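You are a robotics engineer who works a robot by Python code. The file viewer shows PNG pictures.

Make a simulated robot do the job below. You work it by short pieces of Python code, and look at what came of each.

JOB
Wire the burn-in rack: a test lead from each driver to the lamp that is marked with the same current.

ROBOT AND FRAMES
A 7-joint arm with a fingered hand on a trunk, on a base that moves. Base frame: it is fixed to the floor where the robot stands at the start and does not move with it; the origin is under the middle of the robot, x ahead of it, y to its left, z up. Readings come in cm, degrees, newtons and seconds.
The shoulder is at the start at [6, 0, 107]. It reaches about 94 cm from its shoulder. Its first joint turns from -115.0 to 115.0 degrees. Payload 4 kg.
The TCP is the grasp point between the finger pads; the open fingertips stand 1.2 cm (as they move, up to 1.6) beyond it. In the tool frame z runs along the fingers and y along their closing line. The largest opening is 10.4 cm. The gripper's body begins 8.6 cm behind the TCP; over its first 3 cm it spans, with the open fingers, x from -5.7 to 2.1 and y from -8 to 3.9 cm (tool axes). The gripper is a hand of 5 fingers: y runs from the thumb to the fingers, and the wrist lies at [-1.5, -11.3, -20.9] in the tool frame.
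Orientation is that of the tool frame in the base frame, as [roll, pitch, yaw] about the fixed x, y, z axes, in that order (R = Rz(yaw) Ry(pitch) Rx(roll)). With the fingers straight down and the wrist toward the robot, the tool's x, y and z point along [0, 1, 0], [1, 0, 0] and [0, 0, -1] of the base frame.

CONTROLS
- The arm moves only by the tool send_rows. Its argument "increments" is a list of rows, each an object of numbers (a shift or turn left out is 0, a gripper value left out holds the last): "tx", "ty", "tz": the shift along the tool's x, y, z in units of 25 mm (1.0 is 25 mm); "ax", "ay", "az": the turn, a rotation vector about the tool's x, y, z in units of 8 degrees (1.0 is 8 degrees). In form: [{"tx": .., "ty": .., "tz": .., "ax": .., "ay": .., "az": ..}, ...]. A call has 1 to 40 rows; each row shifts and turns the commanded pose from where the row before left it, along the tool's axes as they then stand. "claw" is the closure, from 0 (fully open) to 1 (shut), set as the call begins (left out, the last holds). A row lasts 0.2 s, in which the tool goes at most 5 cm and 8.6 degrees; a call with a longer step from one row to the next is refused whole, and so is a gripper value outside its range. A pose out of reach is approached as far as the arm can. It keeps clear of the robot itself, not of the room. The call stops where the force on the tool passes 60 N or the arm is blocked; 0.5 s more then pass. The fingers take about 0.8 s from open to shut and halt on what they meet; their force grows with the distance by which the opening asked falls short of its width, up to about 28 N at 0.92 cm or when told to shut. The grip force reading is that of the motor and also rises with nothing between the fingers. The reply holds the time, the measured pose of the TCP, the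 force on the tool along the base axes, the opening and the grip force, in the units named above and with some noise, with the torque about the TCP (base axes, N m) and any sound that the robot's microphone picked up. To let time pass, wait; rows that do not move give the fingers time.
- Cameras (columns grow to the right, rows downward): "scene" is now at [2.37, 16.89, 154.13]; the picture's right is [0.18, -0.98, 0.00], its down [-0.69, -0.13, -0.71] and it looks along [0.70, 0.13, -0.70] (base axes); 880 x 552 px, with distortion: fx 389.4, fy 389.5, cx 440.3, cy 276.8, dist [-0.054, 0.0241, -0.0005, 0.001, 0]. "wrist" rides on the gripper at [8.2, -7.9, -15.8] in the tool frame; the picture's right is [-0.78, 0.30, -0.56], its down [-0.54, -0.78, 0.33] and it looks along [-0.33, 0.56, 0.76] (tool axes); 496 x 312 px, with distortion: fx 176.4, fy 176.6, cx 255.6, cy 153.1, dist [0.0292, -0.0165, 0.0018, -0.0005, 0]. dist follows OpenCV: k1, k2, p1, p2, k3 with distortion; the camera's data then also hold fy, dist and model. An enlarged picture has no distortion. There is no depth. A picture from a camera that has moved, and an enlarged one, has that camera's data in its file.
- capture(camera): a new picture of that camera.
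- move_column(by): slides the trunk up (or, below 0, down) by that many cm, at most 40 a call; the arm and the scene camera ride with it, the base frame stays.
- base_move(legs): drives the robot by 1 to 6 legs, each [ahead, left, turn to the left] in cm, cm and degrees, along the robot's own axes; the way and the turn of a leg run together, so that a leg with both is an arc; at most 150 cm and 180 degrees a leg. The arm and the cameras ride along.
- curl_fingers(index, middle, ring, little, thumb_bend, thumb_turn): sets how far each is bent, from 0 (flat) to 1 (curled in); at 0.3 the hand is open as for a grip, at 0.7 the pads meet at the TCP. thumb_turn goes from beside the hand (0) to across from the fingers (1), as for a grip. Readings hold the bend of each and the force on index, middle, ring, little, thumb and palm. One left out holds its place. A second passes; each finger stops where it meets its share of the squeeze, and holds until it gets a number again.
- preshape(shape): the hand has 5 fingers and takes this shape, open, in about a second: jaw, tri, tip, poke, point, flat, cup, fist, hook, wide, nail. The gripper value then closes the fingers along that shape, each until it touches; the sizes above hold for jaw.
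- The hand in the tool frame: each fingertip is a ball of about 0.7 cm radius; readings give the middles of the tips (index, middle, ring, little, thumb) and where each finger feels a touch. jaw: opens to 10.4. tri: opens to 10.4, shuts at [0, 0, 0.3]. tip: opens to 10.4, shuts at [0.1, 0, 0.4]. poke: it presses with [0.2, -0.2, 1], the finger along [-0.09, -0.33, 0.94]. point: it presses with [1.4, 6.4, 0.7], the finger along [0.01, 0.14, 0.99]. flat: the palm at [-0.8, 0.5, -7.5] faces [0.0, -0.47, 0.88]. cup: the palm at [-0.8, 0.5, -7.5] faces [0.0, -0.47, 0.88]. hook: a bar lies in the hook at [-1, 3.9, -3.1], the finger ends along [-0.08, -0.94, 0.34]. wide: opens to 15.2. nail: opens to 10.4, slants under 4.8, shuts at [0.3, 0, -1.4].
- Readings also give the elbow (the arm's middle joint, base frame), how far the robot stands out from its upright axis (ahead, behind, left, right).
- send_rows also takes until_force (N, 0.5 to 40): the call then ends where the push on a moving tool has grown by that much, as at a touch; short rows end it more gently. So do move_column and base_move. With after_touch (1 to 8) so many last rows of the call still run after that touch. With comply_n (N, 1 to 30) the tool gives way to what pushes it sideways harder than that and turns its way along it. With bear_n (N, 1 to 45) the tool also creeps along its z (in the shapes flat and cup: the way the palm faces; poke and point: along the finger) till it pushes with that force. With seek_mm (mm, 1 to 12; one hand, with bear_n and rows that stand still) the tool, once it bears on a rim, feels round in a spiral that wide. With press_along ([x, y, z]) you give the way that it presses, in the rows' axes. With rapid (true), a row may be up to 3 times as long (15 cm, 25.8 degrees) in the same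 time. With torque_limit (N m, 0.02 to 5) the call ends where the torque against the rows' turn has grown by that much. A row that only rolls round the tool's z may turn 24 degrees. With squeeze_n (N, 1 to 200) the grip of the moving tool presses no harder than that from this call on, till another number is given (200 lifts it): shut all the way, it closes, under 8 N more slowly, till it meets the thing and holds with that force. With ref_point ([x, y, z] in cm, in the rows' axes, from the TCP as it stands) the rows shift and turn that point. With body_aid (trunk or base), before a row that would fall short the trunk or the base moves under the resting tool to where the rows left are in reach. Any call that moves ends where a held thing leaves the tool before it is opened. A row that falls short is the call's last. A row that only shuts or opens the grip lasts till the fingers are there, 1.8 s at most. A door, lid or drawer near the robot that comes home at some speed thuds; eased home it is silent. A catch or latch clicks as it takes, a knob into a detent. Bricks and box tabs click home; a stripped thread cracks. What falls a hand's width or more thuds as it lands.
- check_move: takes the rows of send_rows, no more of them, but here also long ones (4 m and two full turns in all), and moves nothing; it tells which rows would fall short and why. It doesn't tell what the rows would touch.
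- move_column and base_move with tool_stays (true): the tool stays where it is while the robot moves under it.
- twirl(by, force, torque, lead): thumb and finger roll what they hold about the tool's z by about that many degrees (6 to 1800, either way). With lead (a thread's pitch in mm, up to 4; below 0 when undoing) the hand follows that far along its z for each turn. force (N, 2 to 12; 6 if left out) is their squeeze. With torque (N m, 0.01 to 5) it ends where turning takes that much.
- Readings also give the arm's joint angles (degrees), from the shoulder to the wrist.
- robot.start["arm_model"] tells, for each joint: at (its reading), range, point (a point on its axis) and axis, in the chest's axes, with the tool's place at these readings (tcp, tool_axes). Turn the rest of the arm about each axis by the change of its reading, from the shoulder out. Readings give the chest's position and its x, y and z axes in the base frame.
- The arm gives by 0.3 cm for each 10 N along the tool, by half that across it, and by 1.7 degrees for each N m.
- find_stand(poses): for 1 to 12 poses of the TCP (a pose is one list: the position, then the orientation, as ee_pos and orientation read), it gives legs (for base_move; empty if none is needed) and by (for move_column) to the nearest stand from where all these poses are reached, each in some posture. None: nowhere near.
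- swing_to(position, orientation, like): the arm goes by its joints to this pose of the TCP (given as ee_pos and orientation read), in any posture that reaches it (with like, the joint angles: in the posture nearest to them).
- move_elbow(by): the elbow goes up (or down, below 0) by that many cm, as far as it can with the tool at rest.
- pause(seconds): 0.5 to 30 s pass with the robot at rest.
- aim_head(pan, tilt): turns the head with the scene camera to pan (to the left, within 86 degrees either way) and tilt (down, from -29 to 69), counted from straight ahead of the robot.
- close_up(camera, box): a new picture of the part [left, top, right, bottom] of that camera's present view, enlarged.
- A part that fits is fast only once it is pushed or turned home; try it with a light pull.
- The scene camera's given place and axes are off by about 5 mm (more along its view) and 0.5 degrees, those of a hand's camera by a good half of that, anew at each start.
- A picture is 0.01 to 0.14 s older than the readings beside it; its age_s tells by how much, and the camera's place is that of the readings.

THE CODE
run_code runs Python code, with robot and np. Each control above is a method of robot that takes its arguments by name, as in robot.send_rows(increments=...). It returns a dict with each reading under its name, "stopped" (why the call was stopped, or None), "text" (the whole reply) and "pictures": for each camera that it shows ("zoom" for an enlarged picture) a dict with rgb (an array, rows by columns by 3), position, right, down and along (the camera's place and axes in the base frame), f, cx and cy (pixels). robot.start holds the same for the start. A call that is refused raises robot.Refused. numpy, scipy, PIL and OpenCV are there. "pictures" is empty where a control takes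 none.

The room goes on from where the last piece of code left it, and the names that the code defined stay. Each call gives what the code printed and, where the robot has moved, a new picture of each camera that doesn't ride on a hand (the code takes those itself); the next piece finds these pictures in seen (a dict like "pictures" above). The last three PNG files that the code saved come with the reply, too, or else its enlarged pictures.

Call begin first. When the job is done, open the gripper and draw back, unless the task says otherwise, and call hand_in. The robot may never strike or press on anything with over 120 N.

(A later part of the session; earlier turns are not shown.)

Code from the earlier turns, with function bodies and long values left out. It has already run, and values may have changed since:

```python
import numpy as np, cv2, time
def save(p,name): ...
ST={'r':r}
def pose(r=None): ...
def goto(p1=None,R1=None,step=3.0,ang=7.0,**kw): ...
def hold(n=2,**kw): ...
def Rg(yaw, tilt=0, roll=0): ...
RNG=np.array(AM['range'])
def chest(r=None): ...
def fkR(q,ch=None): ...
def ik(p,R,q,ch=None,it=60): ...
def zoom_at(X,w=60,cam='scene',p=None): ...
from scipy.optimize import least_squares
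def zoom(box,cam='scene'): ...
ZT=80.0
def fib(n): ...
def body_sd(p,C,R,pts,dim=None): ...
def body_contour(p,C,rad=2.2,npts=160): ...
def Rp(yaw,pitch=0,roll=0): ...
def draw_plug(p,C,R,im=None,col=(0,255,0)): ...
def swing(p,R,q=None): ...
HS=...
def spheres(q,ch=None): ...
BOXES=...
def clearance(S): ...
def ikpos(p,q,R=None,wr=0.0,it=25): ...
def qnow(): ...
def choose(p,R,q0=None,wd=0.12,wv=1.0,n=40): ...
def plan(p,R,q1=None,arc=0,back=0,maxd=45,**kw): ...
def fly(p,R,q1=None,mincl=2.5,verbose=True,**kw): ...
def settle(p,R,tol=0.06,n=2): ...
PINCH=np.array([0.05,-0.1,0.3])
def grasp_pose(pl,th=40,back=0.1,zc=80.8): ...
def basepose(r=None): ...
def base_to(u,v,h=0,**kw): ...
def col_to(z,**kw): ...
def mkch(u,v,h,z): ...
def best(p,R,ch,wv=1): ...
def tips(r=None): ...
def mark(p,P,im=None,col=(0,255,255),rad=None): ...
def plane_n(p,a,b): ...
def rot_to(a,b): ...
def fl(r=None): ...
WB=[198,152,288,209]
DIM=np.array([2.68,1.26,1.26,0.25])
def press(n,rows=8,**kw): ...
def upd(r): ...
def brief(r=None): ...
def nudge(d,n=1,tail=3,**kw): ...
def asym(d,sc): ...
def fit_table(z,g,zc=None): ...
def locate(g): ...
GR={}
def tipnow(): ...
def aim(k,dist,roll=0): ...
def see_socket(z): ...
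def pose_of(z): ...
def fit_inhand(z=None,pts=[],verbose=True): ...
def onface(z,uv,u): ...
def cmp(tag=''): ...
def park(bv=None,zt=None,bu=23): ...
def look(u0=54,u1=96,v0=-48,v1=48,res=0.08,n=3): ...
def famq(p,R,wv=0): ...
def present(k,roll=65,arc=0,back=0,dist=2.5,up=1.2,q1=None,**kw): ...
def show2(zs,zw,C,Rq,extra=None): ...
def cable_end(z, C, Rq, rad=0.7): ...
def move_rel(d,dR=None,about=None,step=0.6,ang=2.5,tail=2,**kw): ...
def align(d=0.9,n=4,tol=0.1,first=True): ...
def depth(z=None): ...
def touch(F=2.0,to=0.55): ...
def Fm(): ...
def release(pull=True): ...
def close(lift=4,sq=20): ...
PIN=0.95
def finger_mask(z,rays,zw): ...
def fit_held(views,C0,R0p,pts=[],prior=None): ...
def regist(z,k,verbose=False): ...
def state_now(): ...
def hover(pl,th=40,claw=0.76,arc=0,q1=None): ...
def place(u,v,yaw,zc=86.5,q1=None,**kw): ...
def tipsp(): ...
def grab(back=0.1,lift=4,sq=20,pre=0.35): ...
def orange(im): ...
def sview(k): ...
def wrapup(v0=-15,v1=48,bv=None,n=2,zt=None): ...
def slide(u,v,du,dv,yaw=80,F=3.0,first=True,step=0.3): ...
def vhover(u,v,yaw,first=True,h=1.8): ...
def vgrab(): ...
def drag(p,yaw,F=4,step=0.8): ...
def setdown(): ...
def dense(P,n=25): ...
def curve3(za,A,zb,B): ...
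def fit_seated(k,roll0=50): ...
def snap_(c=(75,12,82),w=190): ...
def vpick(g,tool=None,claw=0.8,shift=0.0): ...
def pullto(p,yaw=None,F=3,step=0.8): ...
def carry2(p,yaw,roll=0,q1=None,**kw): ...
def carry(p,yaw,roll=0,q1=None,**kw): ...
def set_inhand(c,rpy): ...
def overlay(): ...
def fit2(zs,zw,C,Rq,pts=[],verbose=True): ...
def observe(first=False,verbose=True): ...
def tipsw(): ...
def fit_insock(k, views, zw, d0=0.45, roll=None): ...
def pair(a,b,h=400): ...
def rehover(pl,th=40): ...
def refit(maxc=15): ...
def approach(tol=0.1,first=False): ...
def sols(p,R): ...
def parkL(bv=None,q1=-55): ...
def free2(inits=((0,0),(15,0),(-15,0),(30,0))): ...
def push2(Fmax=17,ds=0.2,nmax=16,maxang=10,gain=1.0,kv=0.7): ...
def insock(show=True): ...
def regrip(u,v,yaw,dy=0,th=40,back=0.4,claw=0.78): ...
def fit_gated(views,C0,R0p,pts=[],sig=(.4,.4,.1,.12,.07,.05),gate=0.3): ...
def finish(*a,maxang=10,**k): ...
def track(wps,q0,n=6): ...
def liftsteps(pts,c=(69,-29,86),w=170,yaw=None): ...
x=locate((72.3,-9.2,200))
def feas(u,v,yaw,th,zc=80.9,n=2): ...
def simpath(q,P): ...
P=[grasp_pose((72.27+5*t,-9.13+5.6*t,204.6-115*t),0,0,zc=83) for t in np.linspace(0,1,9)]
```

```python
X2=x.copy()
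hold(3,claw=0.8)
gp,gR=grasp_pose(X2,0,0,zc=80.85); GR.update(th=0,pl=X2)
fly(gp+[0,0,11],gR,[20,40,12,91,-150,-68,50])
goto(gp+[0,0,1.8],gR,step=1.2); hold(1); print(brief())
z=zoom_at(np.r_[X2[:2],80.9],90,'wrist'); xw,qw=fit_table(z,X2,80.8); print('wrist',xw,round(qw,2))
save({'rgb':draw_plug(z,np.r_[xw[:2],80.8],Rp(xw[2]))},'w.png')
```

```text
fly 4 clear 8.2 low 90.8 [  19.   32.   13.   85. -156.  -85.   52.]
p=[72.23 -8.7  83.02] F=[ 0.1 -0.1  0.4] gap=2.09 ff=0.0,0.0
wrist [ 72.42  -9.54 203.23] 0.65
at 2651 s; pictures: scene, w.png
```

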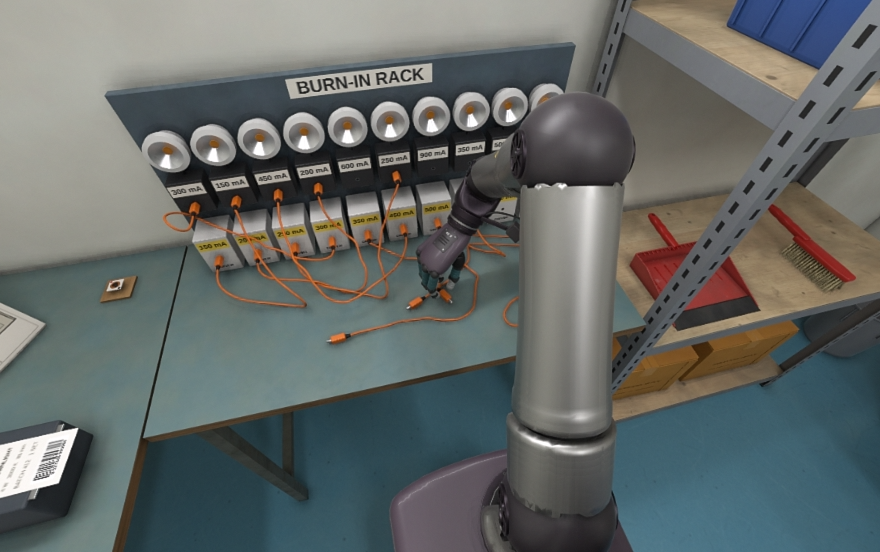

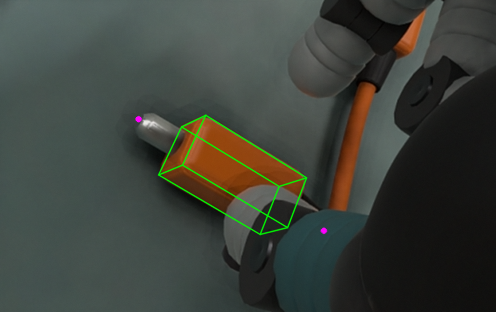

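```python
c=(X2+xw)/2; gp,gR=grasp_pose(c,0,0,zc=80.85); e=gp-pose()[0]; e[2]=0; print(e); nudge(e,n=2,tail=2)
vgrab(); nudge([0,0,3],n=4,tail=1); print(brief())
a=snap_((78,-8,82),170)
ok=pullto([75,-5.5,84.5],160)
if ok: ok=pullto([77.3,-2.8,84.5],115)
b=snap_((78,-8,82),170)
save({'rgb':np.hstack([a,b,cv2.resize(zoom(WB,'wrist')['rgb'],(614,a.shape[0]))])},'w.png')
```

```text
[ 0.12 -0.52  0.  ]
touch p=[72.36 -9.39 81.24] F=[ 0.1 -0.1  1.6] gap=2.09 ff=0.6,0.9
closed p=[72.44 -9.28 81.22] F=[-0.1 -0.3  0.8] gap=0.86 ff=19.3,18.4
p=[72.41 -9.32 84.28] F=[-0.8 -0.2  0. ] gap=0.86 ff=18.3,18.3
p=[74.92 -5.53 84.23] F=[-0.   0.2  0.4] gap=0.83 ff=18.0,18.2 [   7.   31.   -2.  102. -129.  -52.   67.]
p=[77.45 -2.98 84.62] F=[-0.1 -0.  -0.1] gap=0.84 ff=19.2,19.2 [  -6.   24.   -6.  113. -113.  -18.   96.]
at 2669 s; pictures: scene, w.png
```

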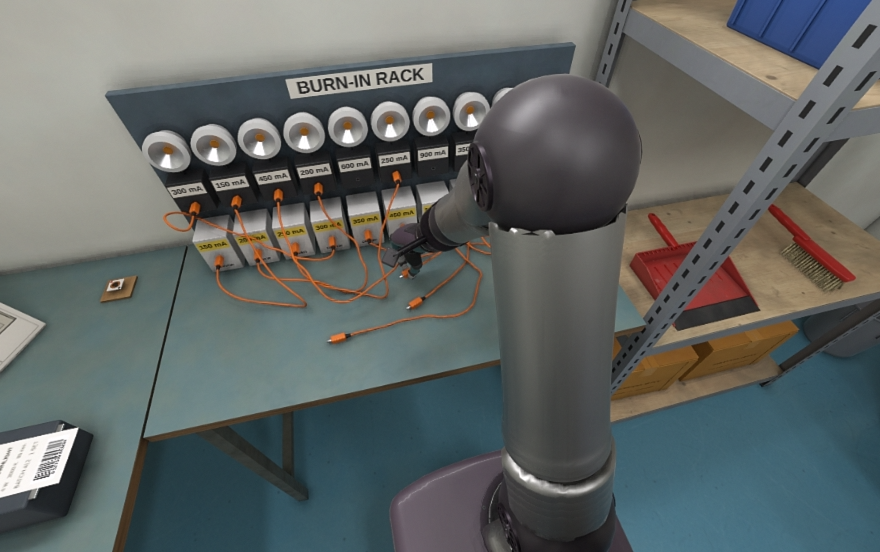

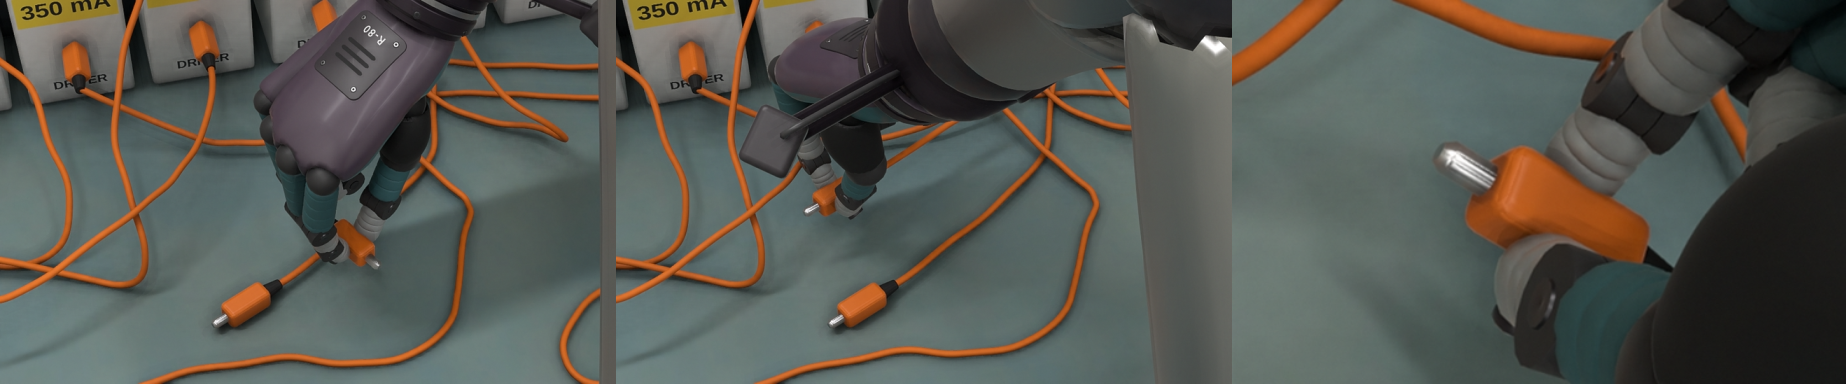

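```python
setdown()
z=zoom_at(np.array([77.4,-3,80.9]),110,'wrist'); xw,qw=fit_table(z,(77.4,-3,115),80.8); print(xw,qw)
x=locate((77.4,-3,115))
save({'rgb':pair(draw_plug(z,np.r_[xw[:2],80.8],Rp(xw[2])),snap_((78,-8,82),170))},'w.png')
for th in (38,):
    gp,gR=grasp_pose(x,th,0.1,zc=80.9); print([(round(c),np.round(q).astype(int).tolist(),round(clearance(spheres(q))[3:].min(),1)) for c,q in sols(gp,gR)[:6]])
```

```text
down p=[77.44 -3.12 81.2 ] F=[ 0.3 -0.2  0.3] gap=0.83 ff=19.8,19.8
[ 77.23  -2.74 122.24] 0.96875
locate [ 77.43  -2.72 123.52] 0.88
[(0, [5, 47, -12, 93, -108, -65, 99], np.float64(1.6)), (0, [42, 55, 41, 93, 29, 42, -58], np.float64(1.6)), (0, [19, 47, 8, 93, -121, -55, 104], np.float64(1.6)), (0, [25, 48, 15, 93, 54, 52, -74], np.float64(1.6)), (0, [9, 47, -6, 93, 69, 62, -80], np.float64(1.6)), (16, [50, 62, 55, 93, 8, 38, -43], np.float64(1.6))]
at 2677 s; pictures: scene, w.png
```

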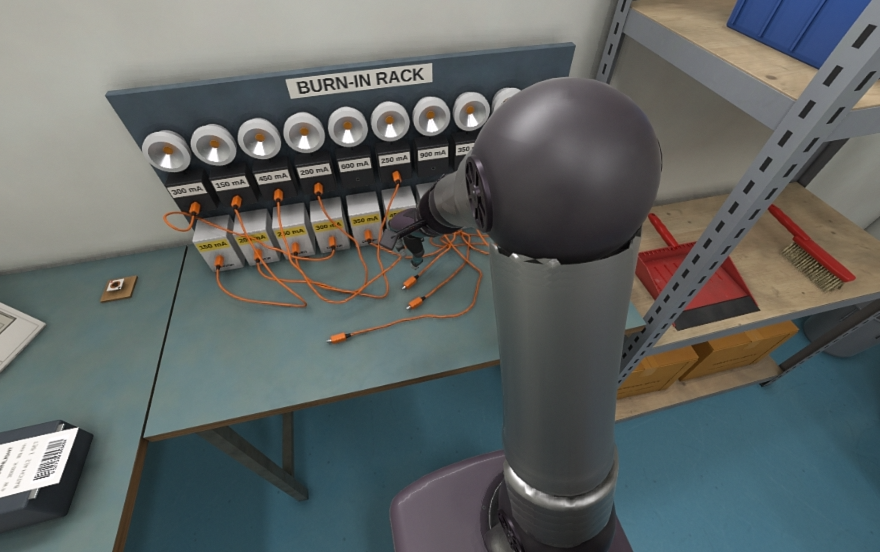

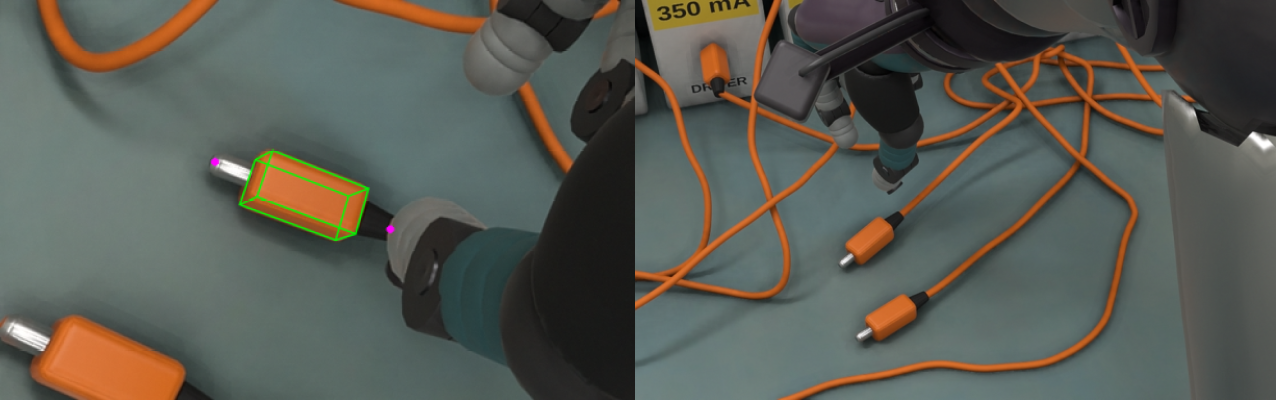

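```python
x=(x+xw)/2
hover(x,38,claw=0.78,q1=[19,40,8,93,-121,-55,104])
grab(back=0.35); im=refit(); print(GR['cost'])
```

```text
fly 1 clear 6.4 low 86.4 [  18.   36.    7.   93. -124.  -61.  114.]
wrist fit [ 77.24  -2.87 123.6 ] 0.76 d [-0.09 -0.14  0.72] [  17.   44.    5.   95. -118.  -56.  103.]
touch p=[77.82 -3.2  81.26] F=[0.1 0.  1.7] gap=2.4 ff=0.0,2.1
pre p=[77.71 -3.22 81.22] F=[0.1 0.4 4.2] gap=2.24 ff=0.0,4.2 [ 0.28 -1.83 -0.31  0.34  1.94 -0.27]
closed p=[77.74 -3.22 81.22] F=[-0.7 -0.6  3.2] gap=0.68 ff=20.6,22.6
in hand [ 0.79  0.02 -0.6 ] rpy [ 2. -0.  4.] cost 4 mid [ 0.28 -0.01 -0.21] lag [ 0.11 -0.05 -0.04]
[ 0.31 -1.13 -0.23  0.26  1.1  -0.19]
in hand [ 0.75  0.02 -0.59] rpy [-4. -0.  5.] cost 4 mid [ 0.28  0.05 -0.19] lag [ 0.08 -0.07 -0.09]
lifted p=[77.76 -3.1  85.22] F=[-0.1  0.1 -0.2] gap=0.72 ff=9.0,8.9 [ 0.31 -1.13 -0.23  0.25  1.22 -0.15]
in hand [ 0.75  0.03 -0.59] rpy [-3. -0.  4.] cost 4 mid [ 0.28  0.05 -0.19] lag [ 0.08 -0.07 -0.09]
4.391161368691771
at 2693 s; pictures: scene, g.png
```

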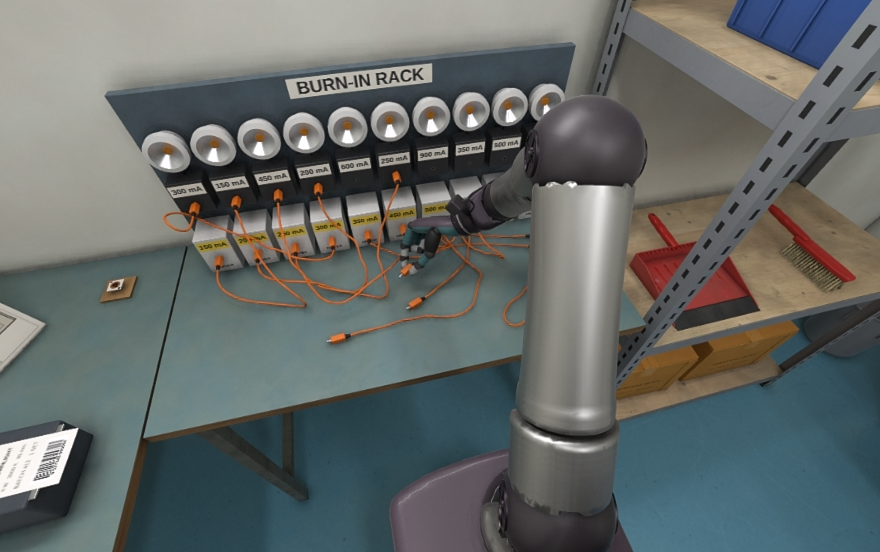

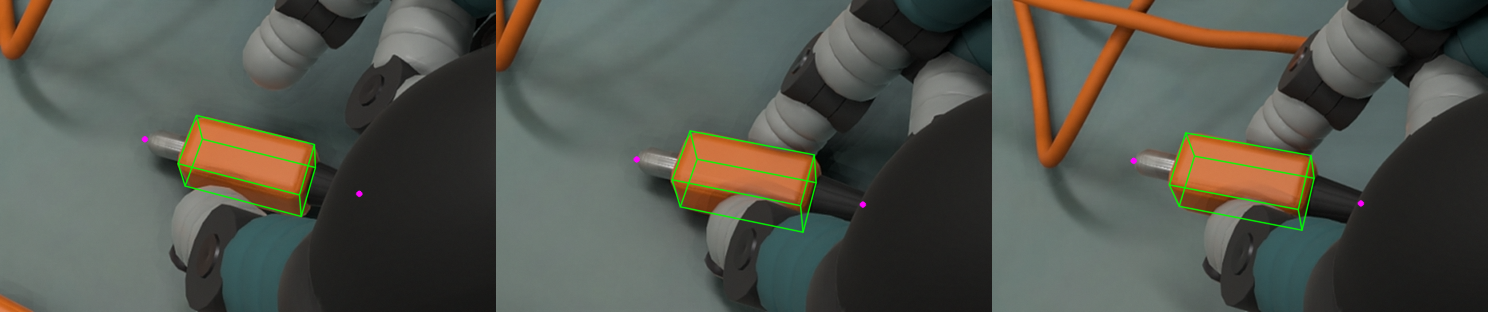

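```python
hold(4,claw=1.0,squeeze_n=20); print(brief())
r=nudge([1,-1,6],n=8,tail=2,until_force=3); print(brief())
for yaw,roll in [(80,15),(40,35),(0,60)]:
    R=Rg(yaw,38,roll); p=np.array([80,-3,93.]); print(yaw,np.round(ik(p,R,qnow())[0]),np.round(famq(p,R)))
im=refit(8)
save({'rgb':pair(im,snap_((82,-10,85),200))},'w.png')
```

```text
p=[77.75 -3.12 85.17] F=[-0.2  0.  -0.2] gap=0.75 ff=9.6,9.6
p=[78.87 -4.28 91.22] F=[ 0.2  0.1 -0.1] gap=0.75 ff=9.6,9.6
80 [   2.   23.   -8.  104. -123.  -39.  158.] [  62.   54.   82.  104.  130.  -35. -122.]
40 [-54.  57. -89. 107. -91. -73. 171.] [ 58.  41.  75. 107. 130. -37. -70.]
0 [-55.  48. -82. 114. -91. -64. 171.] [ 62.  48.  83. 114. 115. -38. -10.]
in hand [ 0.76 -0.02 -0.59] rpy [-3.  0.  4.] cost 4 mid [ 0.3  0.  -0.2] lag [0.11 0.1  0.12]
at 2697 s; pictures: scene, w.png
```

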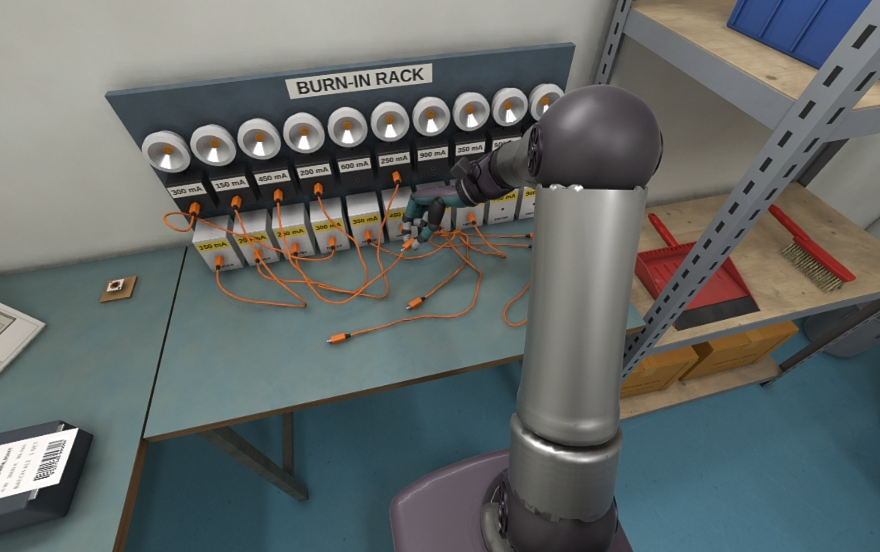

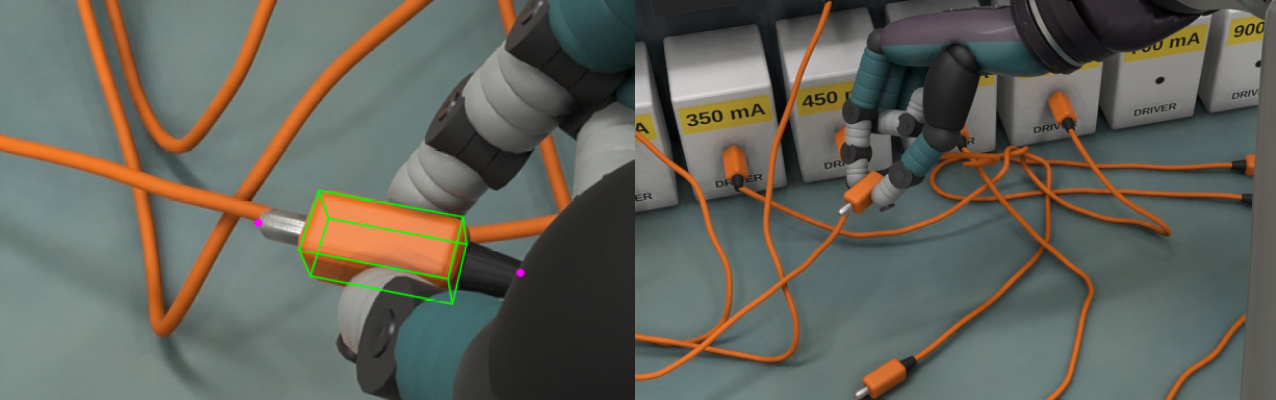

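```python
hold(4,claw=1.0,squeeze_n=18); print(brief())
print(np.round(qnow()))
def descr(q):
    p,R,_=fkR(q); a=R@GR['ax_t']; return 'p %s yaw %.0f pitch %.0f  z %s cl %.1f'%(np.round(p,1),np.degrees(np.arctan2(a[1],a[0])),np.degrees(np.arcsin(a[2])),np.round(R[:,2],2),clearance(spheres(q)).min())
pc=np.array([79,-4,92.5])
Qs=[[20,25,12,102,-118,-30,125],[28,27,22,108,-90,-12,115],[32,28,28,110,-30,-10,55],[38,30,38,110,30,-10,-5],[46,35,52,112,80,-14,-45],[55,42,68,112,105,-26,-35]]
Qs=[ikpos(pc,np.array(q,float)) for q in Qs]
for q in Qs: print(np.round(q),descr(q))
```

```text
p=[78.86 -4.27 91.23] F=[-0.1  0.3 -0.1] gap=0.63 ff=8.4,8.4
[  15.   36.    1.   89. -123.  -66.  115.]
[  20.   21.   13.  109. -118.  -31.  125.] p [79.  -4.  92.5] yaw 100 pitch -10  z [-0.02  0.47 -0.88] cl 9.3
[ 28.  17.  25. 118. -90. -13. 115.] p [79.  -4.  92.5] yaw 79 pitch -5  z [ 0.18  0.52 -0.84] cl 10.2
[ 31.  16.  32. 122. -30. -10.  55.] p [79.  -4.  92.5] yaw 75 pitch -7  z [ 0.28  0.46 -0.85] cl 10.6
[ 38.  17.  43. 122.  30.  -9.  -5.] p [79.  -4.  92.5] yaw 72 pitch -10  z [ 0.29  0.39 -0.87] cl 10.7
[ 49.  22.  58. 120.  80. -14. -45.] p [79.  -4.  92.5] yaw 64 pitch -5  z [ 0.28  0.47 -0.84] cl 10.6
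[ 60.  33.  74. 118. 105. -26. -35.] p [79.  -4.  92.5] yaw 33 pitch 9  z [ 0.41  0.68 -0.61] cl 10.8
at 2698 s; pictures: scene
```

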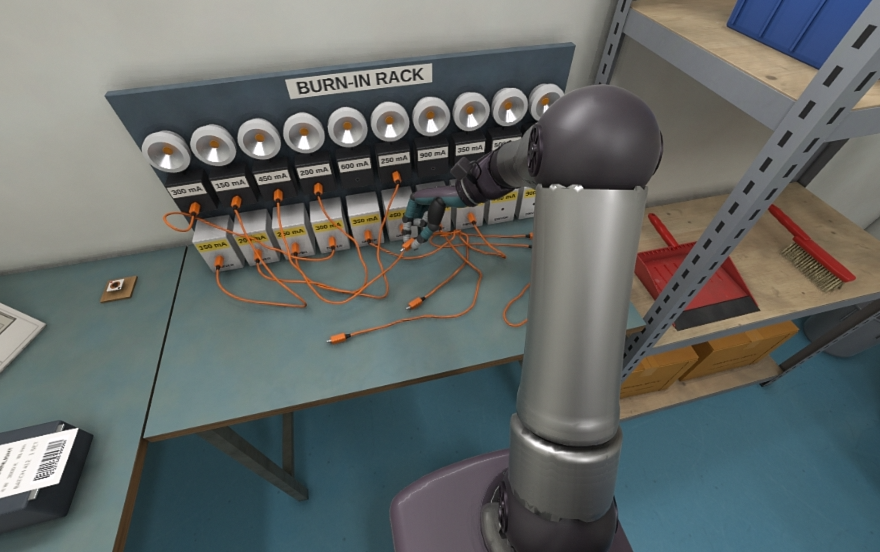

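```python
for q in Qs[:5]:
    p,R,_=fkR(q); r=swing(p,R,q)
    if r['stopped']: print(r['stopped']); break
print(brief(),np.round(qnow())); im=refit(8)
gp,gR=grasp_pose((77.8,-2.5,65),38,0,zc=85.5); print(np.round(famq(gp,gR)),np.round(ik(gp,gR,qnow())[0]))
save({'rgb':pair(im,snap_((82,-10,85),200))},'w.png')
```

```text
p=[78.95 -4.14 92.59] F=[ 0.3 -0.   0.1] gap=0.66 ff=9.1,8.9 [ 46.  21.  54. 120.  79. -12. -43.]
in hand [ 0.85 -0.01 -0.56] rpy [21. -0.  1.] cost 46 mid [ 0.31  0.01 -0.22] lag [ 0.04  0.14 -0.15]
[ 59.  52.  71. 125.  46. -31. -35.] [ 55.  44.  64. 125.  39. -25. -22.]
at 2708 s; pictures: scene, w.png
```

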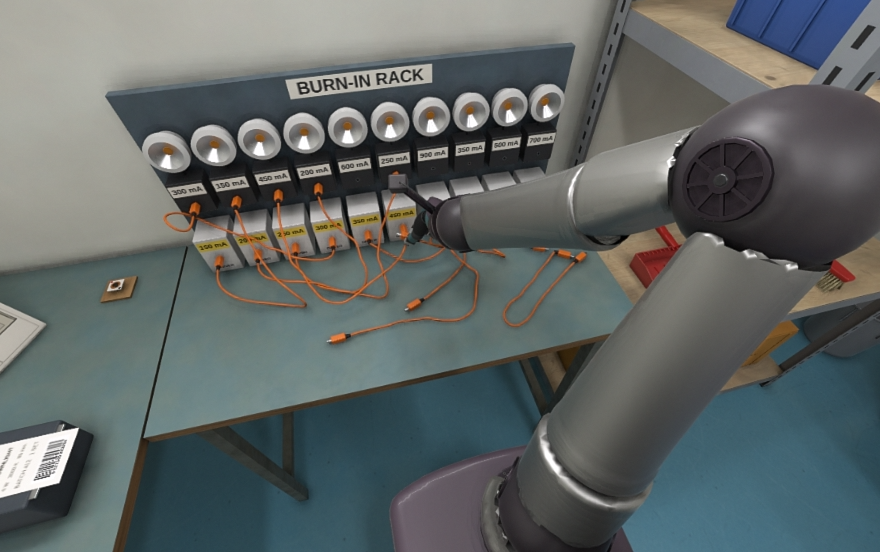

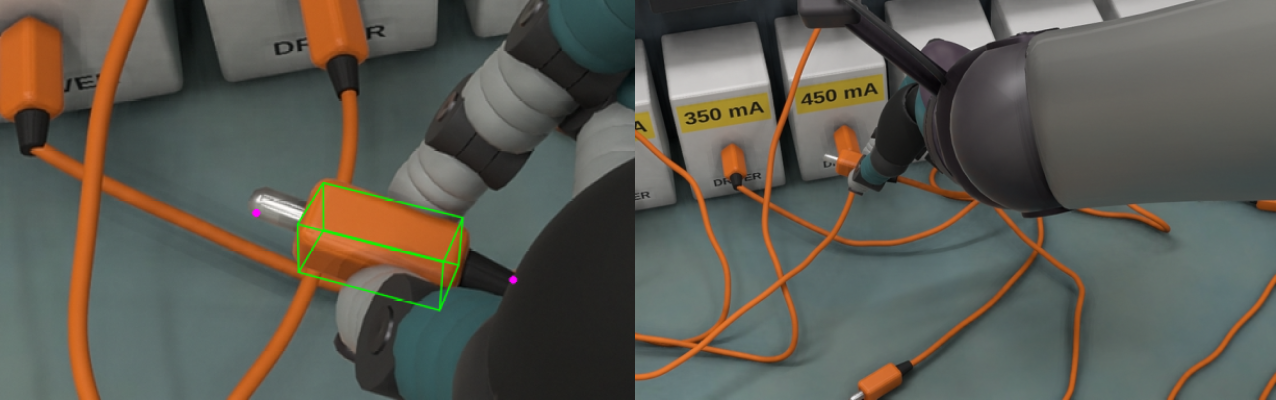

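```python
regrip(77.6,-2.8,70,dy=10,th=38,back=0.35)
print(brief(),np.round(qnow()))
```

```text
fly 2 clear 4.5 low 84.5 [ 62.  55.  73. 124.  49. -26. -45.]
down p=[77.66 -3.08 81.23] F=[ 0.2 -0.  -0. ] gap=0.53 ff=8.3,8.4
[ 78.07  -1.23 101.11] 0.75625
wrist fit [78.18 -1.26 99.77] 0.64 d [ 0.1  -0.03 -1.34] [ 48.  49.  49. 108.  42.  17. -55.]
touch p=[78.24 -1.6  81.26] F=[ 0.1 -0.3  1. ] gap=2.46 ff=0.1,0.4
pre p=[78.39 -1.45 81.18] F=[-0.1 -0.3  1.8] gap=2.53 ff=0.7,1.3 [ 0.25 -1.84 -0.32  0.12  1.92 -0.12]
closed p=[78.4  -1.46 81.17] F=[-0.  -0.2  0.8] gap=1.25 ff=11.7,13.1
in hand [ 0.32  0.2  -0.59] rpy [ 7. -0.  4.] cost 5 mid [ 0.21  0.16 -0.15] lag [ 0.05 -0.12 -0.05]
[ 0.31 -1.   -0.17  0.12  1.32 -0.14]
in hand [ 0.19  0.19 -0.65] rpy [-16.   0.  32.] cost 13 mid [ 0.17  0.17 -0.26] lag [-0.08 -0.1   0.  ]
lifted p=[78.57 -1.52 85.27] F=[0.  0.1 0.4] gap=0.64 ff=15.0,15.0 [ 0.67 -0.79  0.   -0.33  1.13 -0.51]
in hand [ 0.19  0.2  -0.65] rpy [-16.   0.  32.] cost 13 mid [ 0.17  0.17 -0.26] lag [-0.08 -0.1   0.  ]
p=[78.57 -1.52 85.27] F=[0.  0.1 0.4] gap=0.64 ff=15.0,15.0 [ 49.  46.  50. 108.  42.  18. -52.]
at 2733 s; pictures: scene, w.png, g.png
```

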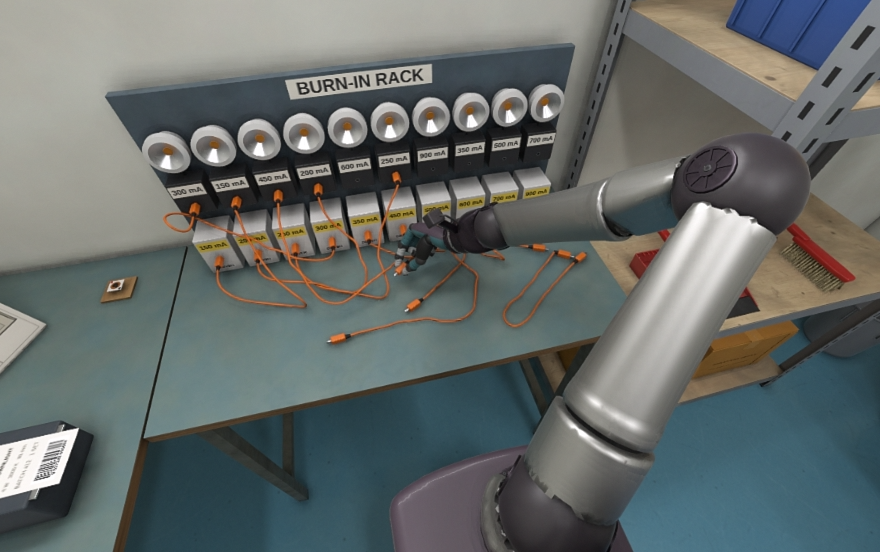

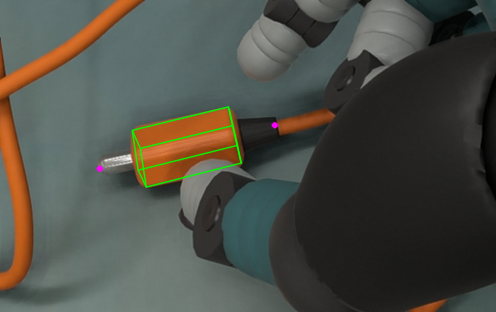

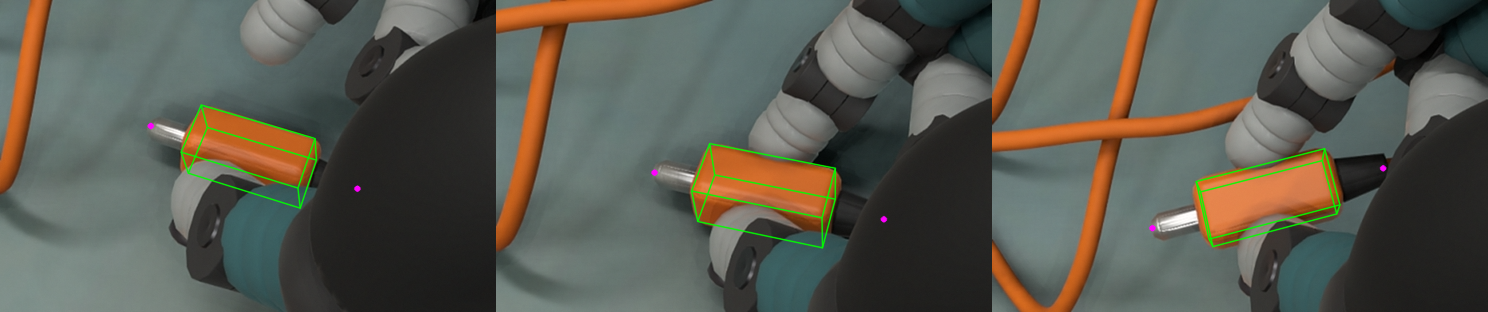

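```python
nudge([-0.6,-1,-2.8],n=5,tail=0,until_force=2); nudge([0,0,-1.6],n=10,tail=0,until_force=2.5); hold(1); print('down',brief())
hold(5,claw=0.78); nudge([0,0,2.5],n=4,tail=4)
g=(78,-2.3,125); z=zoom_at(np.array([78,-2.3,80.9]),110,'wrist'); x,qy=fit_table(z,g,ZT+0.8); print(x,qy)
zs=zoom_at(np.array([79,-4,80.9]),90)
save({'rgb':pair(z,zs,500)},'w.png')
```

```text
down p=[77.72 -2.56 81.49] F=[-0.3  0.7  2.2] gap=0.55 ff=18.6,21.6
[ 77.79  -2.32 120.98] 0.48125
at 2742 s; pictures: scene, w.png
```

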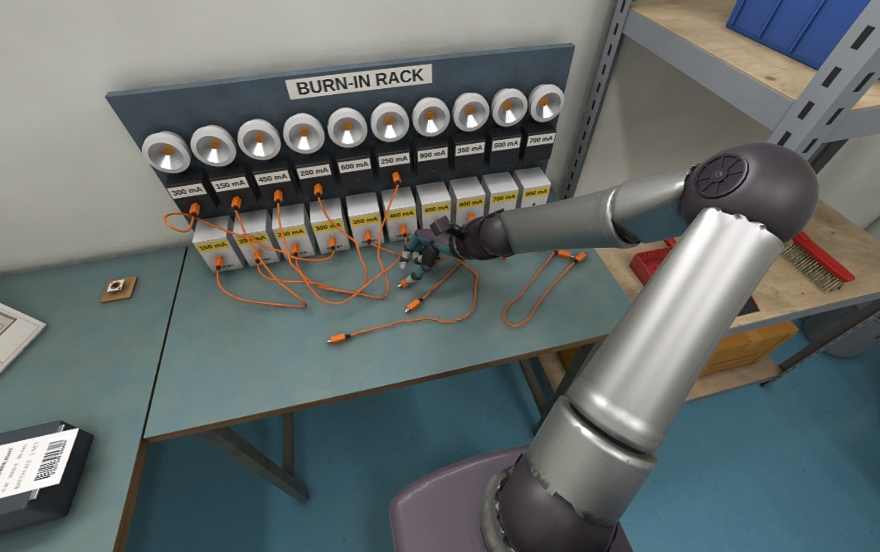

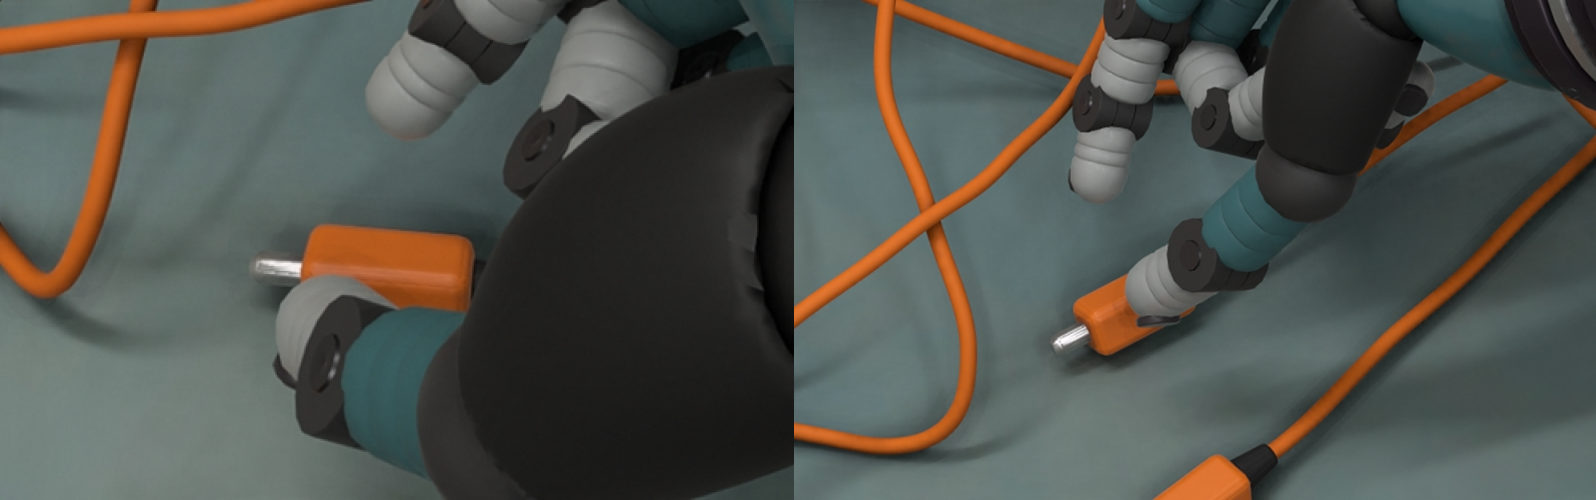

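```python
nudge([1,-1,4],n=4,tail=3)
def fit_roll(g):
    zs=zoom_at(np.array([g[0],g[1],80.7]),50); zw=zoom_at(np.array([g[0],g[1],80.9]),90,'wrist'); out=[]
    for z in (zs,zw):
        c=body_contour(z,np.array([g[0],g[1],80.7])); best=None
        for r0 in (-30,0,30):
            x=np.array([g[0],g[1],g[2],r0],float)
            zc=lambda r:ZT+0.63+0.16*abs(np.sin(np.radians(2*r)))+(0.17 if z is zw else 0)
            for sc in (10,3,1):
                s=least_squares(lambda x:asym(body_sd(z,np.array([x[0],x[1],zc(x[3])]),Rp(x[2],0,x[3]),c)/0.03,sc),x,x_scale=[1,1,30,30],max_nfev=30); x=s.x
            if best is None or s.cost<best[0]: best=(s.cost,x)
        print(z['cam'],round(best[0],1),np.round(best[1],2)); x=best[1]
        out.append(draw_plug(z,np.array([x[0],x[1],zc(x[3])]),Rp(x[2],0,x[3])))
    save({'rgb':pair(*out,500)},'w.png')
fit_roll((77.5,-2.3,118))
```

```text
scene 38.2 [ 77.76  -2.22 110.9   22.95]
wrist 53.9 [ 77.58  -2.2  120.17  77.11]
at 2743 s; pictures: scene, w.png
```

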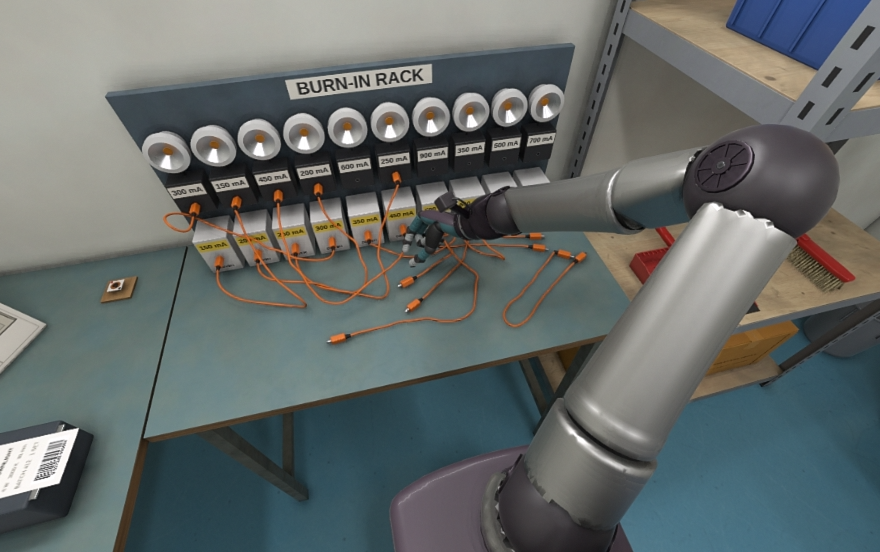

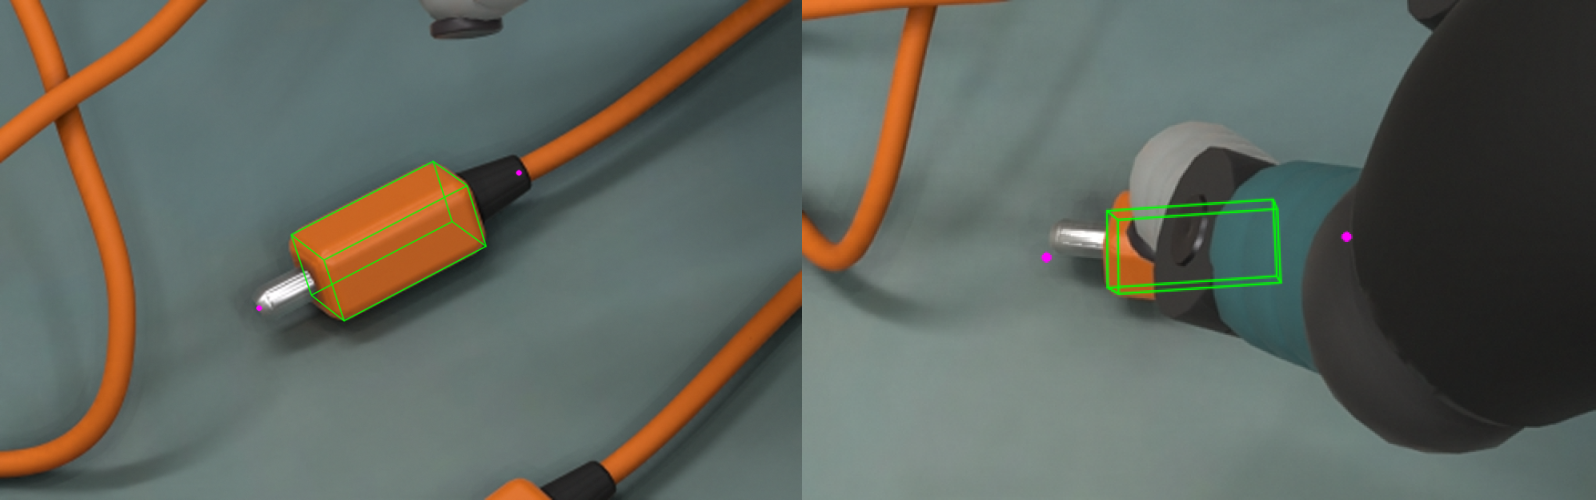

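```python
x=locate((77.7,-2.2,112))
zs=zoom_at(np.array([x[0],x[1],80.7]),36)
gp,gR=grasp_pose(x,38,zc=80.95); goto(gp+[0,0,4.0],gR,step=1.0,ang=4); goto(gp+[0,0,1.8],gR,step=1.0,ang=4); hold(1)
z=zoom_at(np.array([x[0],x[1],80.9]),70,'wrist'); xw,qy=fit_table(z,x,ZT+0.8); print('wrist fit',xw,round(qy,2),np.round(qnow()))
save({'rgb':np.vstack([pair(zs,z,450),pair(draw_plug(zs,np.r_[x[:2],80.63],Rp(x[2])),draw_plug(z,np.r_[xw[:2],80.8],Rp(xw[2])),450)])},'w.png')
```

```text
locate [ 77.87  -2.24 109.86] 0.89
wrist fit [ 77.67  -2.27 111.57] 0.66 [ 47.  50.  46. 103.  35.  28. -54.]
at 2746 s; pictures: scene, w.png
```

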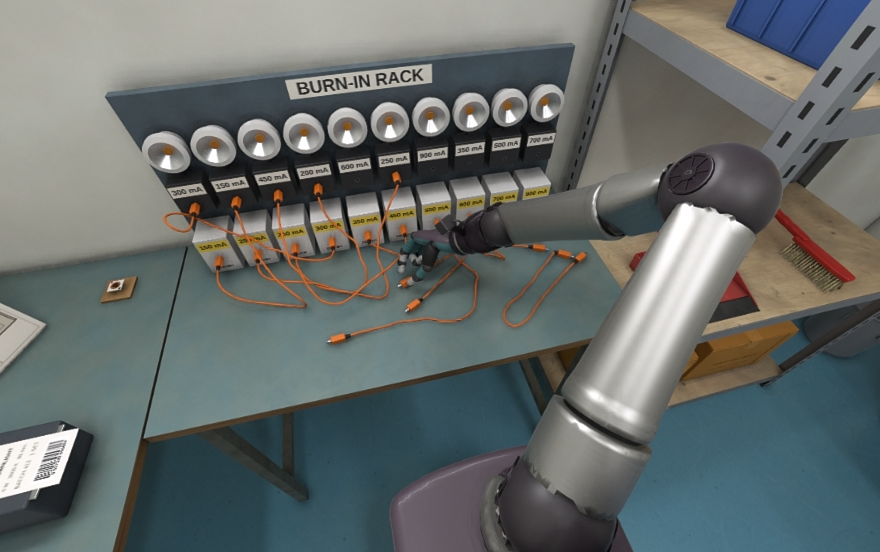

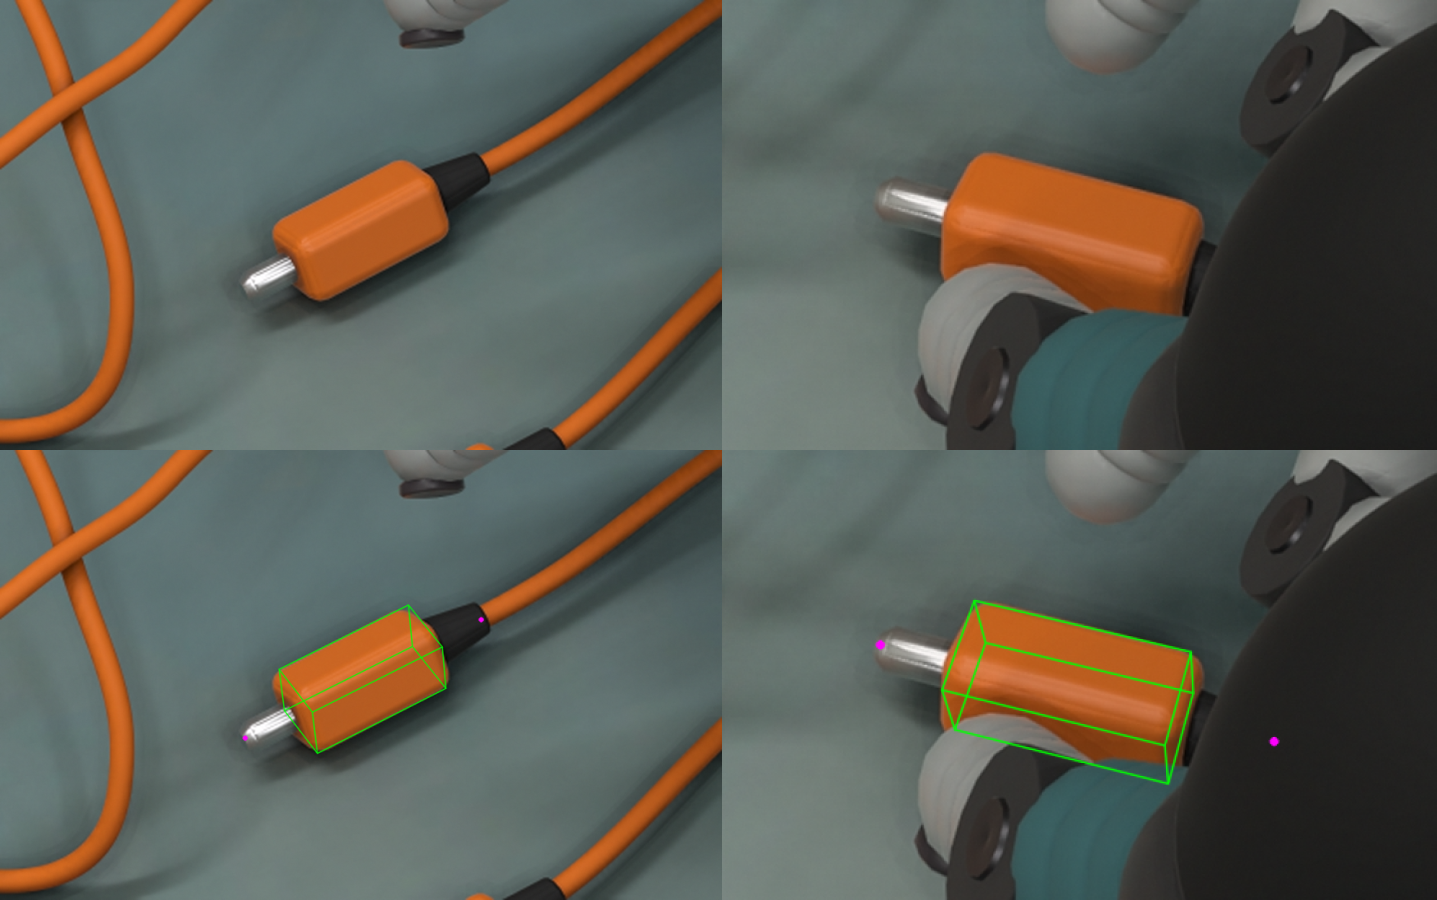

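```python
def grab2(pl,roll=0,back=0.35,claw=0.81,pre=0.3,lift=4,sq=20):
    th=GR['th']; R=Rg(pl[2],th,roll); c=np.array([pl[0],pl[1],80.95])-back*Rp(pl[2])[:,0]
    c=c+0.35*np.sin(np.radians(roll))*(-Rp(pl[2])[:,1]); gp=c-R@PINCH
    hold(3,claw=claw); goto(gp+[0,0,1.6],R,step=0.8,ang=3); goto(gp+[0,0,0.8],R,step=0.8,ang=3); hold(1)
    z=zoom(WB,'wrist'); e=gp+[0,0,0.8]-(pose_of(z)[0]+pose()[0])/2; e[2]=0
    if np.linalg.norm(e)>0.08: nudge(e,tail=1)
    r=nudge([0,0,-1.4],n=12,tail=0,until_force=3); r=hold(2); print('touch',brief()); im0=zoom(WB,'wrist')['rgb']
    if pose()[0][2]>gp[2]+0.5: save({'rgb':im0},'w.png'); raise Exception('touched high')
    if pre: nudge([0,0,-pre],n=3,tail=2); print('pre',brief(),tipsp().ravel())
    hold(8,claw=1.0,squeeze_n=5); print('soft',brief())
    if roll: 
        p0,R0=pose(); goto(p0+[0,0,-0.15],Rg(pl[2],th,roll/2),step=0.3,ang=1.5); print('unroll',brief())
    close(0,sq); print(tipsp().ravel())
    nudge([0,0,lift+pre],n=int(np.ceil(lift/0.7)),tail=2); z,C,Rq=fit_inhand(zoom(WB,'wrist')); print('lifted',brief(),tipsp().ravel())
    save({'rgb':np.hstack([im0,GR['im1'],draw_plug(z,C,Rq)])},'g.png')
grab2((x+xw)/2,roll=10); im=refit()
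```

```text
touch p=[78.22 -2.75 81.47] F=[ 0.2 -0.   2.8] gap=1.78 ff=3.3,0.0
pre p=[78.27 -2.77 81.44] F=[0.8 0.9 6.3] gap=2.09 ff=6.4,0.1 [ 0.19 -1.66 -0.29  0.2   1.73 -0.15]
soft p=[78.29 -2.77 81.29] F=[0.9 0.  4.4] gap=0.99 ff=8.4,5.0
unroll p=[78.25 -2.73 81.17] F=[-0.8 -0.7  4.3] gap=1.01 ff=6.1,5.9
closed p=[78.28 -2.7  81.16] F=[-0.4  0.2  3.2] gap=0.99 ff=20.7,18.9
in hand [ 0.67  0.11 -0.59] rpy [ 2. -0.  6.] cost 2 mid [ 0.15  0.03 -0.18] lag [-0.06 -0.02 -0.01]
[ 0.24 -1.01 -0.22  0.06  1.06 -0.14]
in hand [ 0.75  0.07 -0.58] rpy [ 3. -0.  5.] cost 2 mid [ 0.27 -0.06 -0.16] lag [ 0.14 -0.2   0.08]
lifted p=[78.12 -2.54 85.22] F=[ 0.3 -0.4  0.2] gap=1.01 ff=8.1,8.0 [ 0.39 -1.19 -0.16  0.14  1.07 -0.16]
in hand [ 0.74  0.08 -0.58] rpy [ 4. -0.  5.] cost 2 mid [ 0.27 -0.06 -0.16] lag [ 0.14 -0.2   0.08]
at 2761 s; pictures: scene, g.png
```

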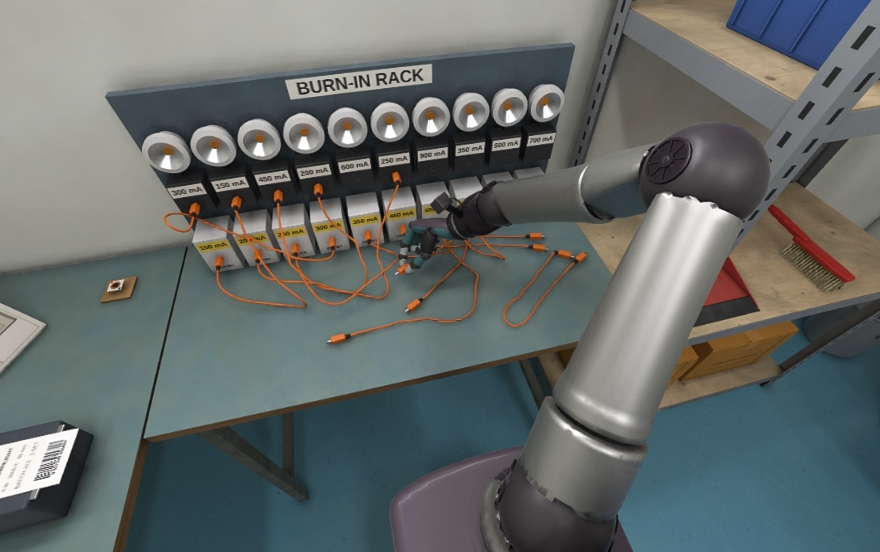

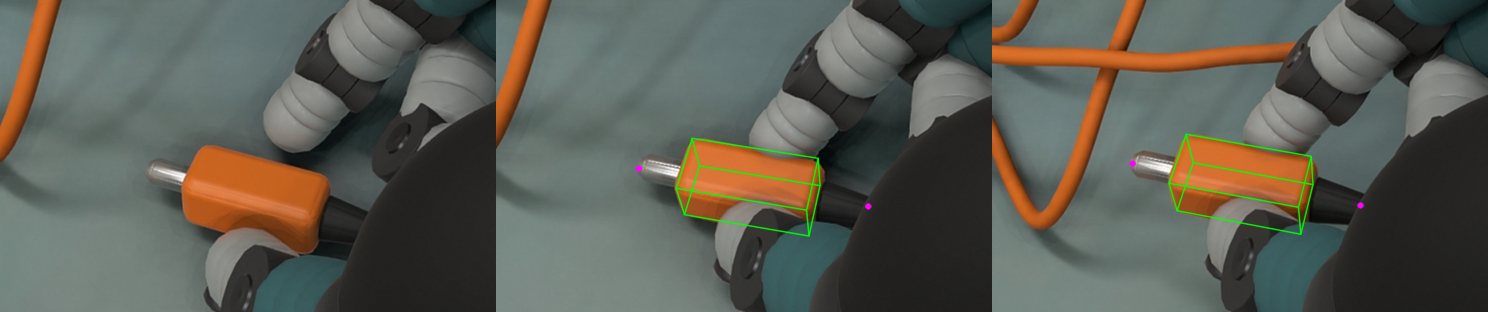

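```python
nudge([0,0,-3.2],n=5,tail=2); print(brief())
hold(4,claw=1.0,squeeze_n=6); print(brief())
hold(5,claw=1.0,squeeze_n=20); print(brief())
if ST['r']['finger_force' if 'finger_force' in ST['r'] else 'grip_force'] is not None: print({k:v for k,v in ST['r'].items() if k not in('pictures','text')})
```

```text
p=[78.14 -2.68 82.  ] F=[ 0.5 -0.  -0.2] gap=0.93 ff=7.3,7.3
p=[78.14 -2.69 82.  ] F=[-0.  -0.1 -0.1] gap=1.08 ff=2.6,2.5
p=[78.14 -2.69 82.  ] F=[ 0.2  0.1 -0.1] gap=1.08 ff=7.8,7.8
Traceback (most recent call last):
  File "code257", line 4, in <module>
    if ST['r']['finger_force' if 'finger_force' in ST['r'] else 'grip_force'] is not None: print({k:v for k,v in ST['r'].items() if k not in('pictures','text')})
       ~~~~~~~^^^^^^^^^^^^^^^^^^^^^^^^^^^^^^^^^^^^^^^^^^^^^^^^^^^^^^^^^^^^^^^
KeyError: 'grip_force'
at 2765 s; pictures: scene
```

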